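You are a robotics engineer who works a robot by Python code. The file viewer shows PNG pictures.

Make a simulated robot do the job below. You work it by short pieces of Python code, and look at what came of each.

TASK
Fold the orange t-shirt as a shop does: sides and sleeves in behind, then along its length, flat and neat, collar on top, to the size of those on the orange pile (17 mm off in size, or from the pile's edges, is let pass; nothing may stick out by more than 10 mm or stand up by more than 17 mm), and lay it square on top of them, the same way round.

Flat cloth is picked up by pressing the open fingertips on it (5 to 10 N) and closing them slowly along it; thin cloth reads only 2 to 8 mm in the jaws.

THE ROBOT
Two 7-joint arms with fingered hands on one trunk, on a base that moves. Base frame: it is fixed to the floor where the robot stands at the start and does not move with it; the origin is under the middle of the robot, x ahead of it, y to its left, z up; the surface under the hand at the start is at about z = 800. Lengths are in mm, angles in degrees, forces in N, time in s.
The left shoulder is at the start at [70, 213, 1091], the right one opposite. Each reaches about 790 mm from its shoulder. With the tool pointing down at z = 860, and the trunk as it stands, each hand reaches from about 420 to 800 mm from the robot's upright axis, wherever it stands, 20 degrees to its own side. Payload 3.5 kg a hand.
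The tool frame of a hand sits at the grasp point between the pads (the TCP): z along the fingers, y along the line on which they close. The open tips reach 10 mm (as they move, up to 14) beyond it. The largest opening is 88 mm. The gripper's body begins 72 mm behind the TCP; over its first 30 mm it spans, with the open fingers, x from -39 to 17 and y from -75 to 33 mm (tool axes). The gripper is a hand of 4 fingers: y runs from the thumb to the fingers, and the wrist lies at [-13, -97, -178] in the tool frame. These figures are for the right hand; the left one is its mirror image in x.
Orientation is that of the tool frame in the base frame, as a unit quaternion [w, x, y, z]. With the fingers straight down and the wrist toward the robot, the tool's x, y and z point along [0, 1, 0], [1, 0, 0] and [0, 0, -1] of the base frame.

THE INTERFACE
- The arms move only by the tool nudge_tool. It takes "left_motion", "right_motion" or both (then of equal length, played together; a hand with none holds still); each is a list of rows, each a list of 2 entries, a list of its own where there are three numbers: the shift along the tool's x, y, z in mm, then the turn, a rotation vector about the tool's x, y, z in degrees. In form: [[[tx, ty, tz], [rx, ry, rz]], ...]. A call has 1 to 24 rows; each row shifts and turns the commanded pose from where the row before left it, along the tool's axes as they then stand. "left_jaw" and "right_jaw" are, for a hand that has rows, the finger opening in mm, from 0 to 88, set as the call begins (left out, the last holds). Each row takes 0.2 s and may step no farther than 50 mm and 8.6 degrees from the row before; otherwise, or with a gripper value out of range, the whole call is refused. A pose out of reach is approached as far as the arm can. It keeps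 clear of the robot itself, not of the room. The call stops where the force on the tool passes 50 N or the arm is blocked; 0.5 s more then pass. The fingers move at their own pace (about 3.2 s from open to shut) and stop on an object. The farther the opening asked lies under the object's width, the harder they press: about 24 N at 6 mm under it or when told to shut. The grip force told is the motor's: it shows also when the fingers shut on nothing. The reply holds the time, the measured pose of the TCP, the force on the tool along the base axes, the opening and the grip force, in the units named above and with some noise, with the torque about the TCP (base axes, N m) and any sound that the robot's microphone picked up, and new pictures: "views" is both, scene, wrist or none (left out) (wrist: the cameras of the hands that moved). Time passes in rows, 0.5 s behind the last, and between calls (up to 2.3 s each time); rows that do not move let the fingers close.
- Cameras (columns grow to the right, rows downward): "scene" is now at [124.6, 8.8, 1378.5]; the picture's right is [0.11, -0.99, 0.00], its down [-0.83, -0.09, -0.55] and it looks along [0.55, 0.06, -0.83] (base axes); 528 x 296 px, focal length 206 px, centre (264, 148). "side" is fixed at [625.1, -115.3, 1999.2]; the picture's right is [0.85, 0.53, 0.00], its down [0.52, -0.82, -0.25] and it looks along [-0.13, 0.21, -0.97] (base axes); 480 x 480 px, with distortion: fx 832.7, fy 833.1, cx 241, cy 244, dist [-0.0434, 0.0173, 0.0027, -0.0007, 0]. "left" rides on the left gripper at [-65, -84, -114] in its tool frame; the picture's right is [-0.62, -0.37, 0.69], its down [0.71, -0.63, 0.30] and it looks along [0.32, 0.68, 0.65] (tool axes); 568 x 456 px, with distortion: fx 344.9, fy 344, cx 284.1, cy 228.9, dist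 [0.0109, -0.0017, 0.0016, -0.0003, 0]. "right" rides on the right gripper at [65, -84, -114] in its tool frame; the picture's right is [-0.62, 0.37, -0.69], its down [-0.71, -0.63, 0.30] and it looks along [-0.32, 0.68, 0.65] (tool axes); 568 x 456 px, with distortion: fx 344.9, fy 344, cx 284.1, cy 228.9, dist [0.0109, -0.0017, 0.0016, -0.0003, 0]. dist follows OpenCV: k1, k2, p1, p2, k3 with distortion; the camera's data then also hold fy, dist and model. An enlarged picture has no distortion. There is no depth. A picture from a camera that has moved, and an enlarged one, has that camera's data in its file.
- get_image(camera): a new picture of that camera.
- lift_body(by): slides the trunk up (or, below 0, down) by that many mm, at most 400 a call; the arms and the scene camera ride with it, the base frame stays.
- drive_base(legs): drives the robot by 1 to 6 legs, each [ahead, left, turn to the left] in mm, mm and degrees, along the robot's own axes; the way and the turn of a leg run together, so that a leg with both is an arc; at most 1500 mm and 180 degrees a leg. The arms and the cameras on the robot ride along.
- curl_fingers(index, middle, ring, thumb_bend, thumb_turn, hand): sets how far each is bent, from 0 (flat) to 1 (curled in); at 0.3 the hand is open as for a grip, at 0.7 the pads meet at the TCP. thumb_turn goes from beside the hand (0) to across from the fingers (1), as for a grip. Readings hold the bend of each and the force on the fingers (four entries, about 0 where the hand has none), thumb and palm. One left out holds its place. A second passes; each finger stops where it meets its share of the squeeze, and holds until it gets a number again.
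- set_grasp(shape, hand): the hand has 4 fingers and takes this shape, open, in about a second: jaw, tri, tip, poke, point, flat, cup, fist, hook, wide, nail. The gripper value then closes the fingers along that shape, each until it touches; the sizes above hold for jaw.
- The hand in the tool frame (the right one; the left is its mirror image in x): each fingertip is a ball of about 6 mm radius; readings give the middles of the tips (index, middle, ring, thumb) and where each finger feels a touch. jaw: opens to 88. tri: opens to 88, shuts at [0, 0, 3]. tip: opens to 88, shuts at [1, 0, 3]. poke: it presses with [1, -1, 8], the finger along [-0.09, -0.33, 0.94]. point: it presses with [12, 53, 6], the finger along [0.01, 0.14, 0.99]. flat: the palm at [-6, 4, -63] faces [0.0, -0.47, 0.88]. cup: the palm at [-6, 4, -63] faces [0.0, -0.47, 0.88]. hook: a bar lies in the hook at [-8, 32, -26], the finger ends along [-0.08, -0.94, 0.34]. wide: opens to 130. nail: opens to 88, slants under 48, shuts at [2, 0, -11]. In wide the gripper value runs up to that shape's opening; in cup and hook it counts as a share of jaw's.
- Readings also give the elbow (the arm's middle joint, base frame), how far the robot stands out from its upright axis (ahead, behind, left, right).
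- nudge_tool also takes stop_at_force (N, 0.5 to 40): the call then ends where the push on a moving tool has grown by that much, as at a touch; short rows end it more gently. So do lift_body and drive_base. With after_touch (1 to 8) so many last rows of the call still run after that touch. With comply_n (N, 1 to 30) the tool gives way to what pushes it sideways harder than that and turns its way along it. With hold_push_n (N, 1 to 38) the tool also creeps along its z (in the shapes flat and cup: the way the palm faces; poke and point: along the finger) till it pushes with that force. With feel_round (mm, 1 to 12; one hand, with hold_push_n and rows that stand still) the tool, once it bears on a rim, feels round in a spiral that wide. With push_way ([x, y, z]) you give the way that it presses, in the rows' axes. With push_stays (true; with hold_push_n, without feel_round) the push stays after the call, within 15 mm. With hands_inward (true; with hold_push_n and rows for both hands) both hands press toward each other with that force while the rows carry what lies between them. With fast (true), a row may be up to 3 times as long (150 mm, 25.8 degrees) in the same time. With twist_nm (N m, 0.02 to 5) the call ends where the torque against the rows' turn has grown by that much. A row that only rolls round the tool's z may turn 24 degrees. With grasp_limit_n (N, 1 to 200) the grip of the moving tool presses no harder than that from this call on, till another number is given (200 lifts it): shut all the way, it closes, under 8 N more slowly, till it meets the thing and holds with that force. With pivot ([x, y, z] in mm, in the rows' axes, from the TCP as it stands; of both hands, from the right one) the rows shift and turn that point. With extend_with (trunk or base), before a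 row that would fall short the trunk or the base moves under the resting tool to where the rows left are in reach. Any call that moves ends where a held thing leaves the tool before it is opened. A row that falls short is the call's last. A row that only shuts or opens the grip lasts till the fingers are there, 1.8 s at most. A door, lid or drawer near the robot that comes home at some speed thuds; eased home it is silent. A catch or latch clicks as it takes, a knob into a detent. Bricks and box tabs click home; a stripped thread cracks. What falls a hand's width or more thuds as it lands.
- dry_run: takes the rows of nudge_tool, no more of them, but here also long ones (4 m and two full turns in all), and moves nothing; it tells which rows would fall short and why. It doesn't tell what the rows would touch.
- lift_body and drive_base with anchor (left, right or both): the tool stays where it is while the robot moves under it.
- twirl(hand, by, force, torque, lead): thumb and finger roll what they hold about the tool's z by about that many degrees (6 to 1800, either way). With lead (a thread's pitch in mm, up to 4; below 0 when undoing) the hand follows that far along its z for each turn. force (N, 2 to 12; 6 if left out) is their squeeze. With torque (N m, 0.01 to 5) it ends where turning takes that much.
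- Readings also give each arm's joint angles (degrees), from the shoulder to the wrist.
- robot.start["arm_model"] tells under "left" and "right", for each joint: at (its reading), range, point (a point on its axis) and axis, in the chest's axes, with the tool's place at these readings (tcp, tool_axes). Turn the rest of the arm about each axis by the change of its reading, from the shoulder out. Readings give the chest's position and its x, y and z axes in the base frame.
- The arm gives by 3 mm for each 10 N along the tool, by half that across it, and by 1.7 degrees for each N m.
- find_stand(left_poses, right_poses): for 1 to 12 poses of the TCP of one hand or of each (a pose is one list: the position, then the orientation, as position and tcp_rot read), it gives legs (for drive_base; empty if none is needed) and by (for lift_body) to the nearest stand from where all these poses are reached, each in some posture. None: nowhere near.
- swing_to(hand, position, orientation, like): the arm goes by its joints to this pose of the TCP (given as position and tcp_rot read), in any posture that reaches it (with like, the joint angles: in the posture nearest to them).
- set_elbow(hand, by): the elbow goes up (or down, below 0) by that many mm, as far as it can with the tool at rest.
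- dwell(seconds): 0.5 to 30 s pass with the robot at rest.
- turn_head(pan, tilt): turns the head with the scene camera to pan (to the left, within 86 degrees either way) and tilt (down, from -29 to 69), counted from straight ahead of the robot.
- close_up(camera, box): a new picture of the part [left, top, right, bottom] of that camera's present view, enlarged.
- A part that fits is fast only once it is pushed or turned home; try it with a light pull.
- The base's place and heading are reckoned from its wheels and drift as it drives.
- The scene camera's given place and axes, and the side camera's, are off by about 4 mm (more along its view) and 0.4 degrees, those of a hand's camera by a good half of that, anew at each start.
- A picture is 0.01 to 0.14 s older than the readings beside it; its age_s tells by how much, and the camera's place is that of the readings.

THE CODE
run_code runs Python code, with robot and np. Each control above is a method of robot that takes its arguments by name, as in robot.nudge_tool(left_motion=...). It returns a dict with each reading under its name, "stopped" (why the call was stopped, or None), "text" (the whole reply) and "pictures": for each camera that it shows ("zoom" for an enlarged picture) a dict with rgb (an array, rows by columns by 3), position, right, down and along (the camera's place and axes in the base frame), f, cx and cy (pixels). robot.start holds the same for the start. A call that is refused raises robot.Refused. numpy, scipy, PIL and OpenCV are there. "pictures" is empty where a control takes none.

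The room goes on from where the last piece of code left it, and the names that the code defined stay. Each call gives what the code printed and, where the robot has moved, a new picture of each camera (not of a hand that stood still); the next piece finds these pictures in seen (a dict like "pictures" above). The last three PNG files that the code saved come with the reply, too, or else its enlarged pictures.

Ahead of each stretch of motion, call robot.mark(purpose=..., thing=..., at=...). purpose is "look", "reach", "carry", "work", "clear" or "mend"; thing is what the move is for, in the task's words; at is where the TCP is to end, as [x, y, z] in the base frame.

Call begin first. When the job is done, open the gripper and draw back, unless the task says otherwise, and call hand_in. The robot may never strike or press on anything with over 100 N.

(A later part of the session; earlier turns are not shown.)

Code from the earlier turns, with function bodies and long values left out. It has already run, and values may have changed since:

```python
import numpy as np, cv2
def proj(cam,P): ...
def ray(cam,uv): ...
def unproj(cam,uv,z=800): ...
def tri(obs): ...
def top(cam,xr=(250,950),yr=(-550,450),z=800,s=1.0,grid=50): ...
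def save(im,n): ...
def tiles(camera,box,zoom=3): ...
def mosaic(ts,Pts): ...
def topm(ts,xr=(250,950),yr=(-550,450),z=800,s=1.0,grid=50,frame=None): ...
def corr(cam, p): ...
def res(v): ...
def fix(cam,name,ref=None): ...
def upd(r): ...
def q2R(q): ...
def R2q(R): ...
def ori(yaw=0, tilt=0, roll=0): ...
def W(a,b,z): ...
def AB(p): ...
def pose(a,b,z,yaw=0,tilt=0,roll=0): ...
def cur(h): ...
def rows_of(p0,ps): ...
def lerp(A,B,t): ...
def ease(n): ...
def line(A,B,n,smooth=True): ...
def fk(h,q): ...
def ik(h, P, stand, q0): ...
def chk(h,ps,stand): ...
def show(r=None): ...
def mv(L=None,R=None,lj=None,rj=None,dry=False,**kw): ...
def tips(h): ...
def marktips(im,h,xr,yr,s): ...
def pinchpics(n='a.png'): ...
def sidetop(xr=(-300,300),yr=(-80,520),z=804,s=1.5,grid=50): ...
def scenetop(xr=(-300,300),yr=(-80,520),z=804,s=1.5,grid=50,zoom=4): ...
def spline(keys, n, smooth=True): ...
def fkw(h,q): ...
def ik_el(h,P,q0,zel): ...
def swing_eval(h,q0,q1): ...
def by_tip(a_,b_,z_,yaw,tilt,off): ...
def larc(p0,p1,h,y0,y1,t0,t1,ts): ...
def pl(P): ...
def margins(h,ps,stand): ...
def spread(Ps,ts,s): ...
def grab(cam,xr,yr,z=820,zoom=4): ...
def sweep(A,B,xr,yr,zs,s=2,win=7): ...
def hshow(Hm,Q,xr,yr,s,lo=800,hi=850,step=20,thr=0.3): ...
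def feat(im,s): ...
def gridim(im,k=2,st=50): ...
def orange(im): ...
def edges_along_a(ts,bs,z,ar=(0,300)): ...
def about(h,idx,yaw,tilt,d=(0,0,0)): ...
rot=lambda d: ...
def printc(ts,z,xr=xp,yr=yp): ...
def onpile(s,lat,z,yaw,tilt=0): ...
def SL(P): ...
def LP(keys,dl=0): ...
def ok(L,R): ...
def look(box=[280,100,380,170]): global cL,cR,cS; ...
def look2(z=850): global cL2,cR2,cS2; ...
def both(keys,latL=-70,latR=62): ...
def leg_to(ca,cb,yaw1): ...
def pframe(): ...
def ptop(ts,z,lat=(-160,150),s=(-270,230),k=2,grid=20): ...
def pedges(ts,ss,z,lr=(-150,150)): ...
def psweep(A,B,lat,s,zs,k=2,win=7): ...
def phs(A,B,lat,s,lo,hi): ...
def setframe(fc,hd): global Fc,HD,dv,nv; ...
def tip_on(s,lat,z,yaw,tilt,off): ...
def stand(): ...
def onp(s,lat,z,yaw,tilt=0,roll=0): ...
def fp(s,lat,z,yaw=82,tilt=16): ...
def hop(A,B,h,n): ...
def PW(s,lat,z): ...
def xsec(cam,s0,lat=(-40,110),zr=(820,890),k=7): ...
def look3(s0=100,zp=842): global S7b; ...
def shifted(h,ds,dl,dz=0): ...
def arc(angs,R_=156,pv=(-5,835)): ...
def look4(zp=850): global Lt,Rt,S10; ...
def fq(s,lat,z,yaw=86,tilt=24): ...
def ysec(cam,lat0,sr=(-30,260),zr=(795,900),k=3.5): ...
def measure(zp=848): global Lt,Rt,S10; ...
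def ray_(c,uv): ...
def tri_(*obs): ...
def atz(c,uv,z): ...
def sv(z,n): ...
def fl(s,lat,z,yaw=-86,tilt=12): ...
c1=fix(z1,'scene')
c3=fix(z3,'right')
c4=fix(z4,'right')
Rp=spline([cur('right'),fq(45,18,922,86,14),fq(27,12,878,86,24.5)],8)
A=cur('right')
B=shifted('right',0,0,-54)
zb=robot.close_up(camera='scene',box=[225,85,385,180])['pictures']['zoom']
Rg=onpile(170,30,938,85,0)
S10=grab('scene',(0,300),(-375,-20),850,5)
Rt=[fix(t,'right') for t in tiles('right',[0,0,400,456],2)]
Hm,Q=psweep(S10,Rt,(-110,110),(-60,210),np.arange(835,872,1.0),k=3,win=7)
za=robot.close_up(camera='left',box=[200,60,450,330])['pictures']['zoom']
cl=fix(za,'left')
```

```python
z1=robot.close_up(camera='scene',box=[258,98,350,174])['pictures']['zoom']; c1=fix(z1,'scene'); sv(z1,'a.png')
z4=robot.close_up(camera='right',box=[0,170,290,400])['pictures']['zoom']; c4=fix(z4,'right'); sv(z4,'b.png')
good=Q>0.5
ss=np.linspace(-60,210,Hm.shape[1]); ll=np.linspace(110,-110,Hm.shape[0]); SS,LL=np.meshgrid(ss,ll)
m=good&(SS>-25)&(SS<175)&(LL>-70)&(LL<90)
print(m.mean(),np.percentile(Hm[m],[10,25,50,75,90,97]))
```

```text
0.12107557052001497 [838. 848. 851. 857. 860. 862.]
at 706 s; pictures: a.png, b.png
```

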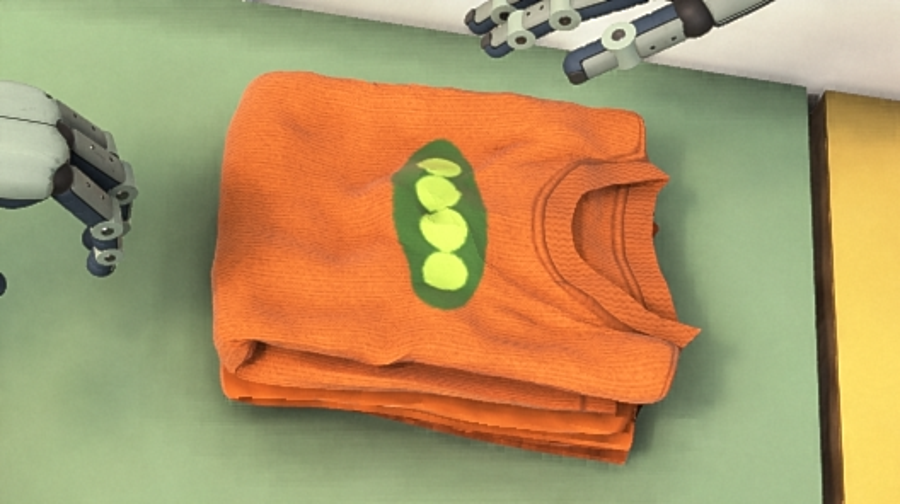

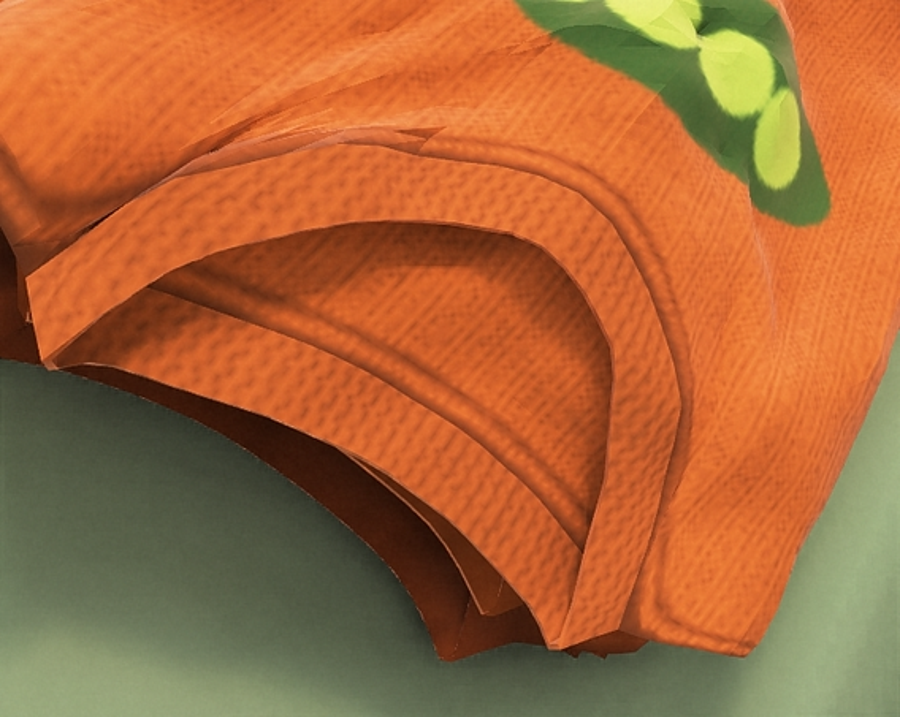

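```python
print('near tip',tri_((c1,(701,329)),(c4,(48,368)))); print('far tip',tri_((c1,(670,178)),(c4,(554,648))))
Lg=onpile(-190,-140,960,-62,8); Rg=onpile(260,-60,1000,70,0)
Lp=line(cur('left'),Lg,10); Rp=spline([cur('right'),shifted('right',25,-15,35),Rg],10)
print(ok(Lp,Rp))
robot.mark(purpose='clear',thing='orange t-shirt',at=list(map(float,Rg[0])))
upd(robot.set_grasp(shape='jaw',hand='right'))
r=mv(Lp,Rp,lj=88,rj=88); show()
S10=grab('scene',(0,300),(-375,-20),850,5)
save(ptop(S10,848,lat=(-130,130),s=(-70,230),k=3),'a.png')
za=robot.close_up(camera='left',box=[200,40,480,300])['pictures']['zoom']; sv(za,'b.png')
```

```text
near tip (array([198.6, -42. , 847. ]), array([0., 0.]))
far tip (array([192.8,  53.4, 841.8]), array([0., 0.]))
True
left abz [-31.8  55.9 960.5] rot [ -3.8  -7.7 -56.8] F [-0.3 -0.4  1. ] w 86.3 gf 0.0 ff [0.1, 0.1, 0.0, 0.0, 0.0, 0.0] q [139.  77.  53. 130.  46. -20. -88.]
right abz [  87.3 -384.5 1000.3] rot [-0.1  0.2 75.1] F [ 0.1  0.  -0.3] w 83.0 gf 0.2 ff [0.0, 0.1, 0.1, 0.0, 0.0, 0.1] q [156.  30.  -3. 102. -15. -47. -75.]
t 710.5 stopped None chest [-409.5 -179.2 1096.3]
at 710 s; pictures: scene, right, left, side, a.png, b.png
```

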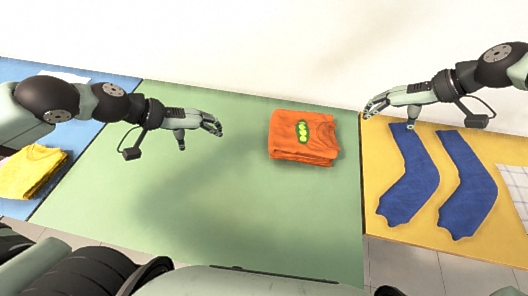

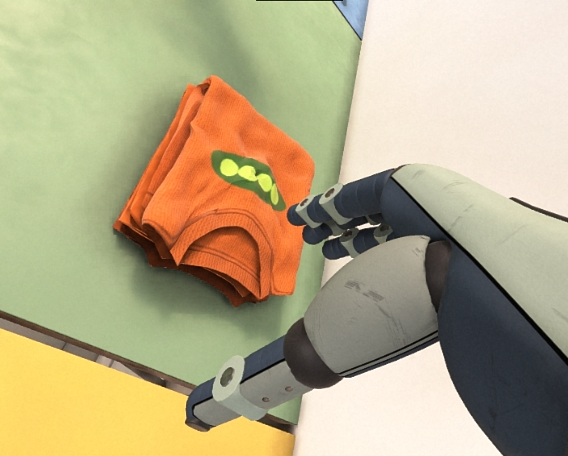

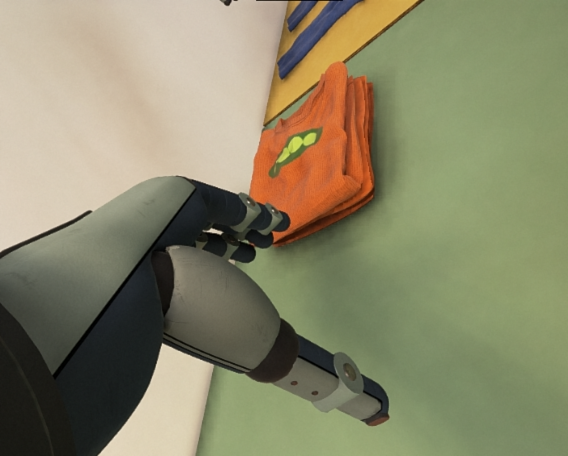

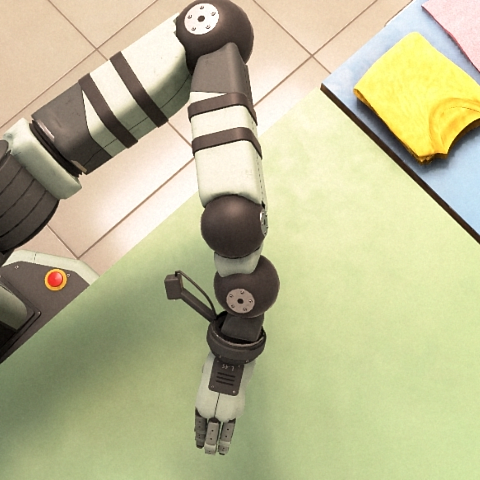

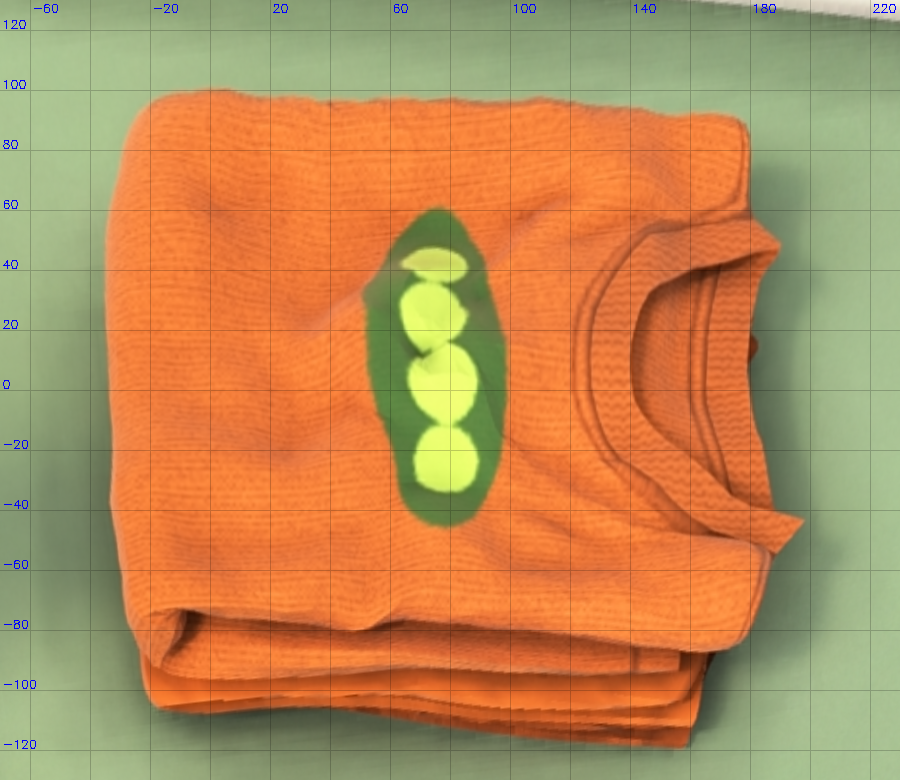

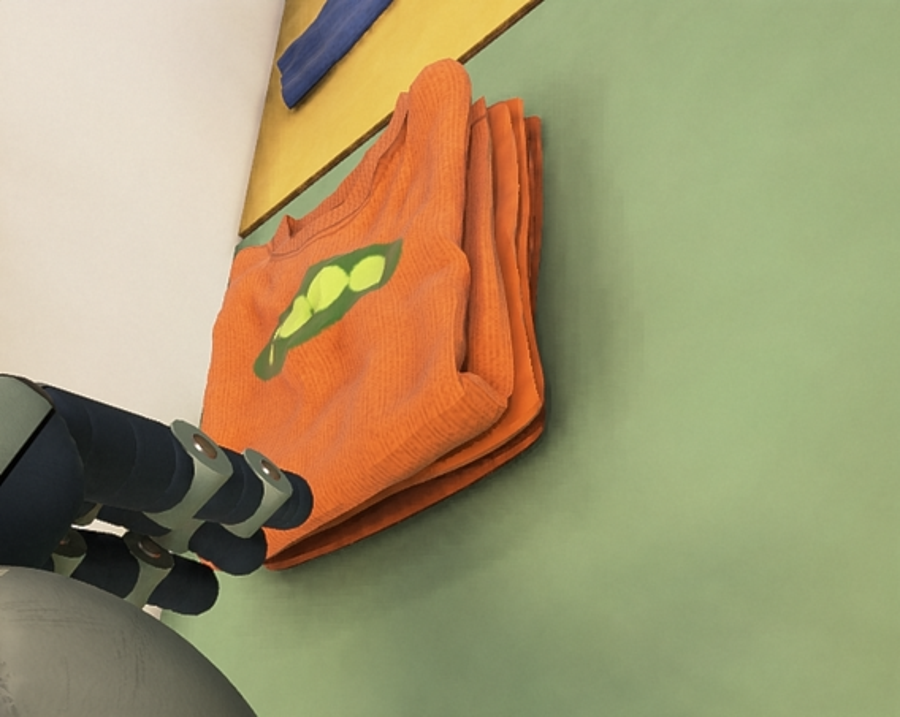

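```python
cl=fix(za,'left')
zr=robot.close_up(camera='right',box=[95,130,305,315])['pictures']['zoom']; cr=fix(zr,'right'); sv(zr,'c.png')
print(SL(np.array(cl['position'])).round(),SL(np.array(cr['position'])).round())
save(xsec(cl,176,lat=(-110,110),zr=(790,890),k=4),'a.png')
save(xsec(cr,178,lat=(-110,110),zr=(790,890),k=4),'b.png')
```

```text
[-248. -246. 1066.] [ 314. -148. 1110.]
at 710 s; pictures: c.png, a.png, b.png
```

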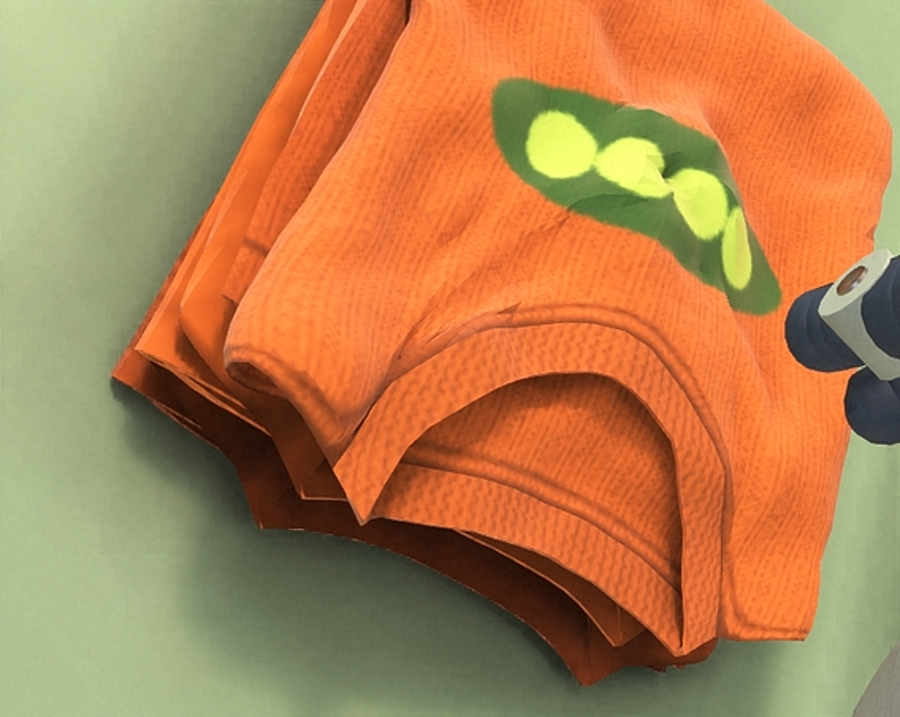

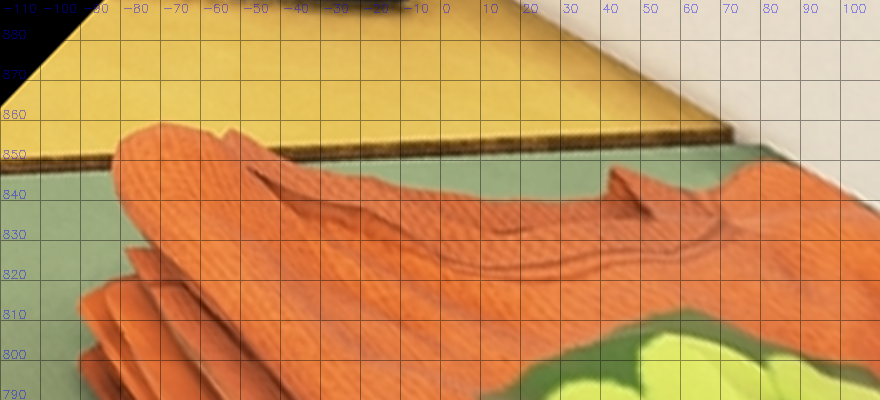

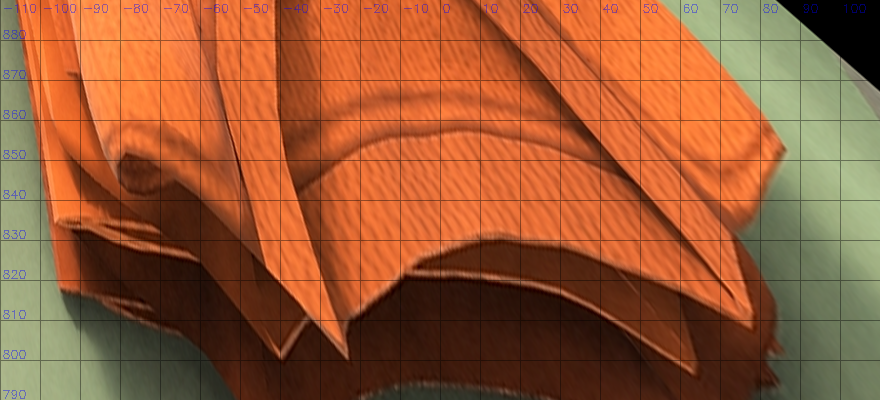

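Request:
hand_in()

```text
Handed in.
```

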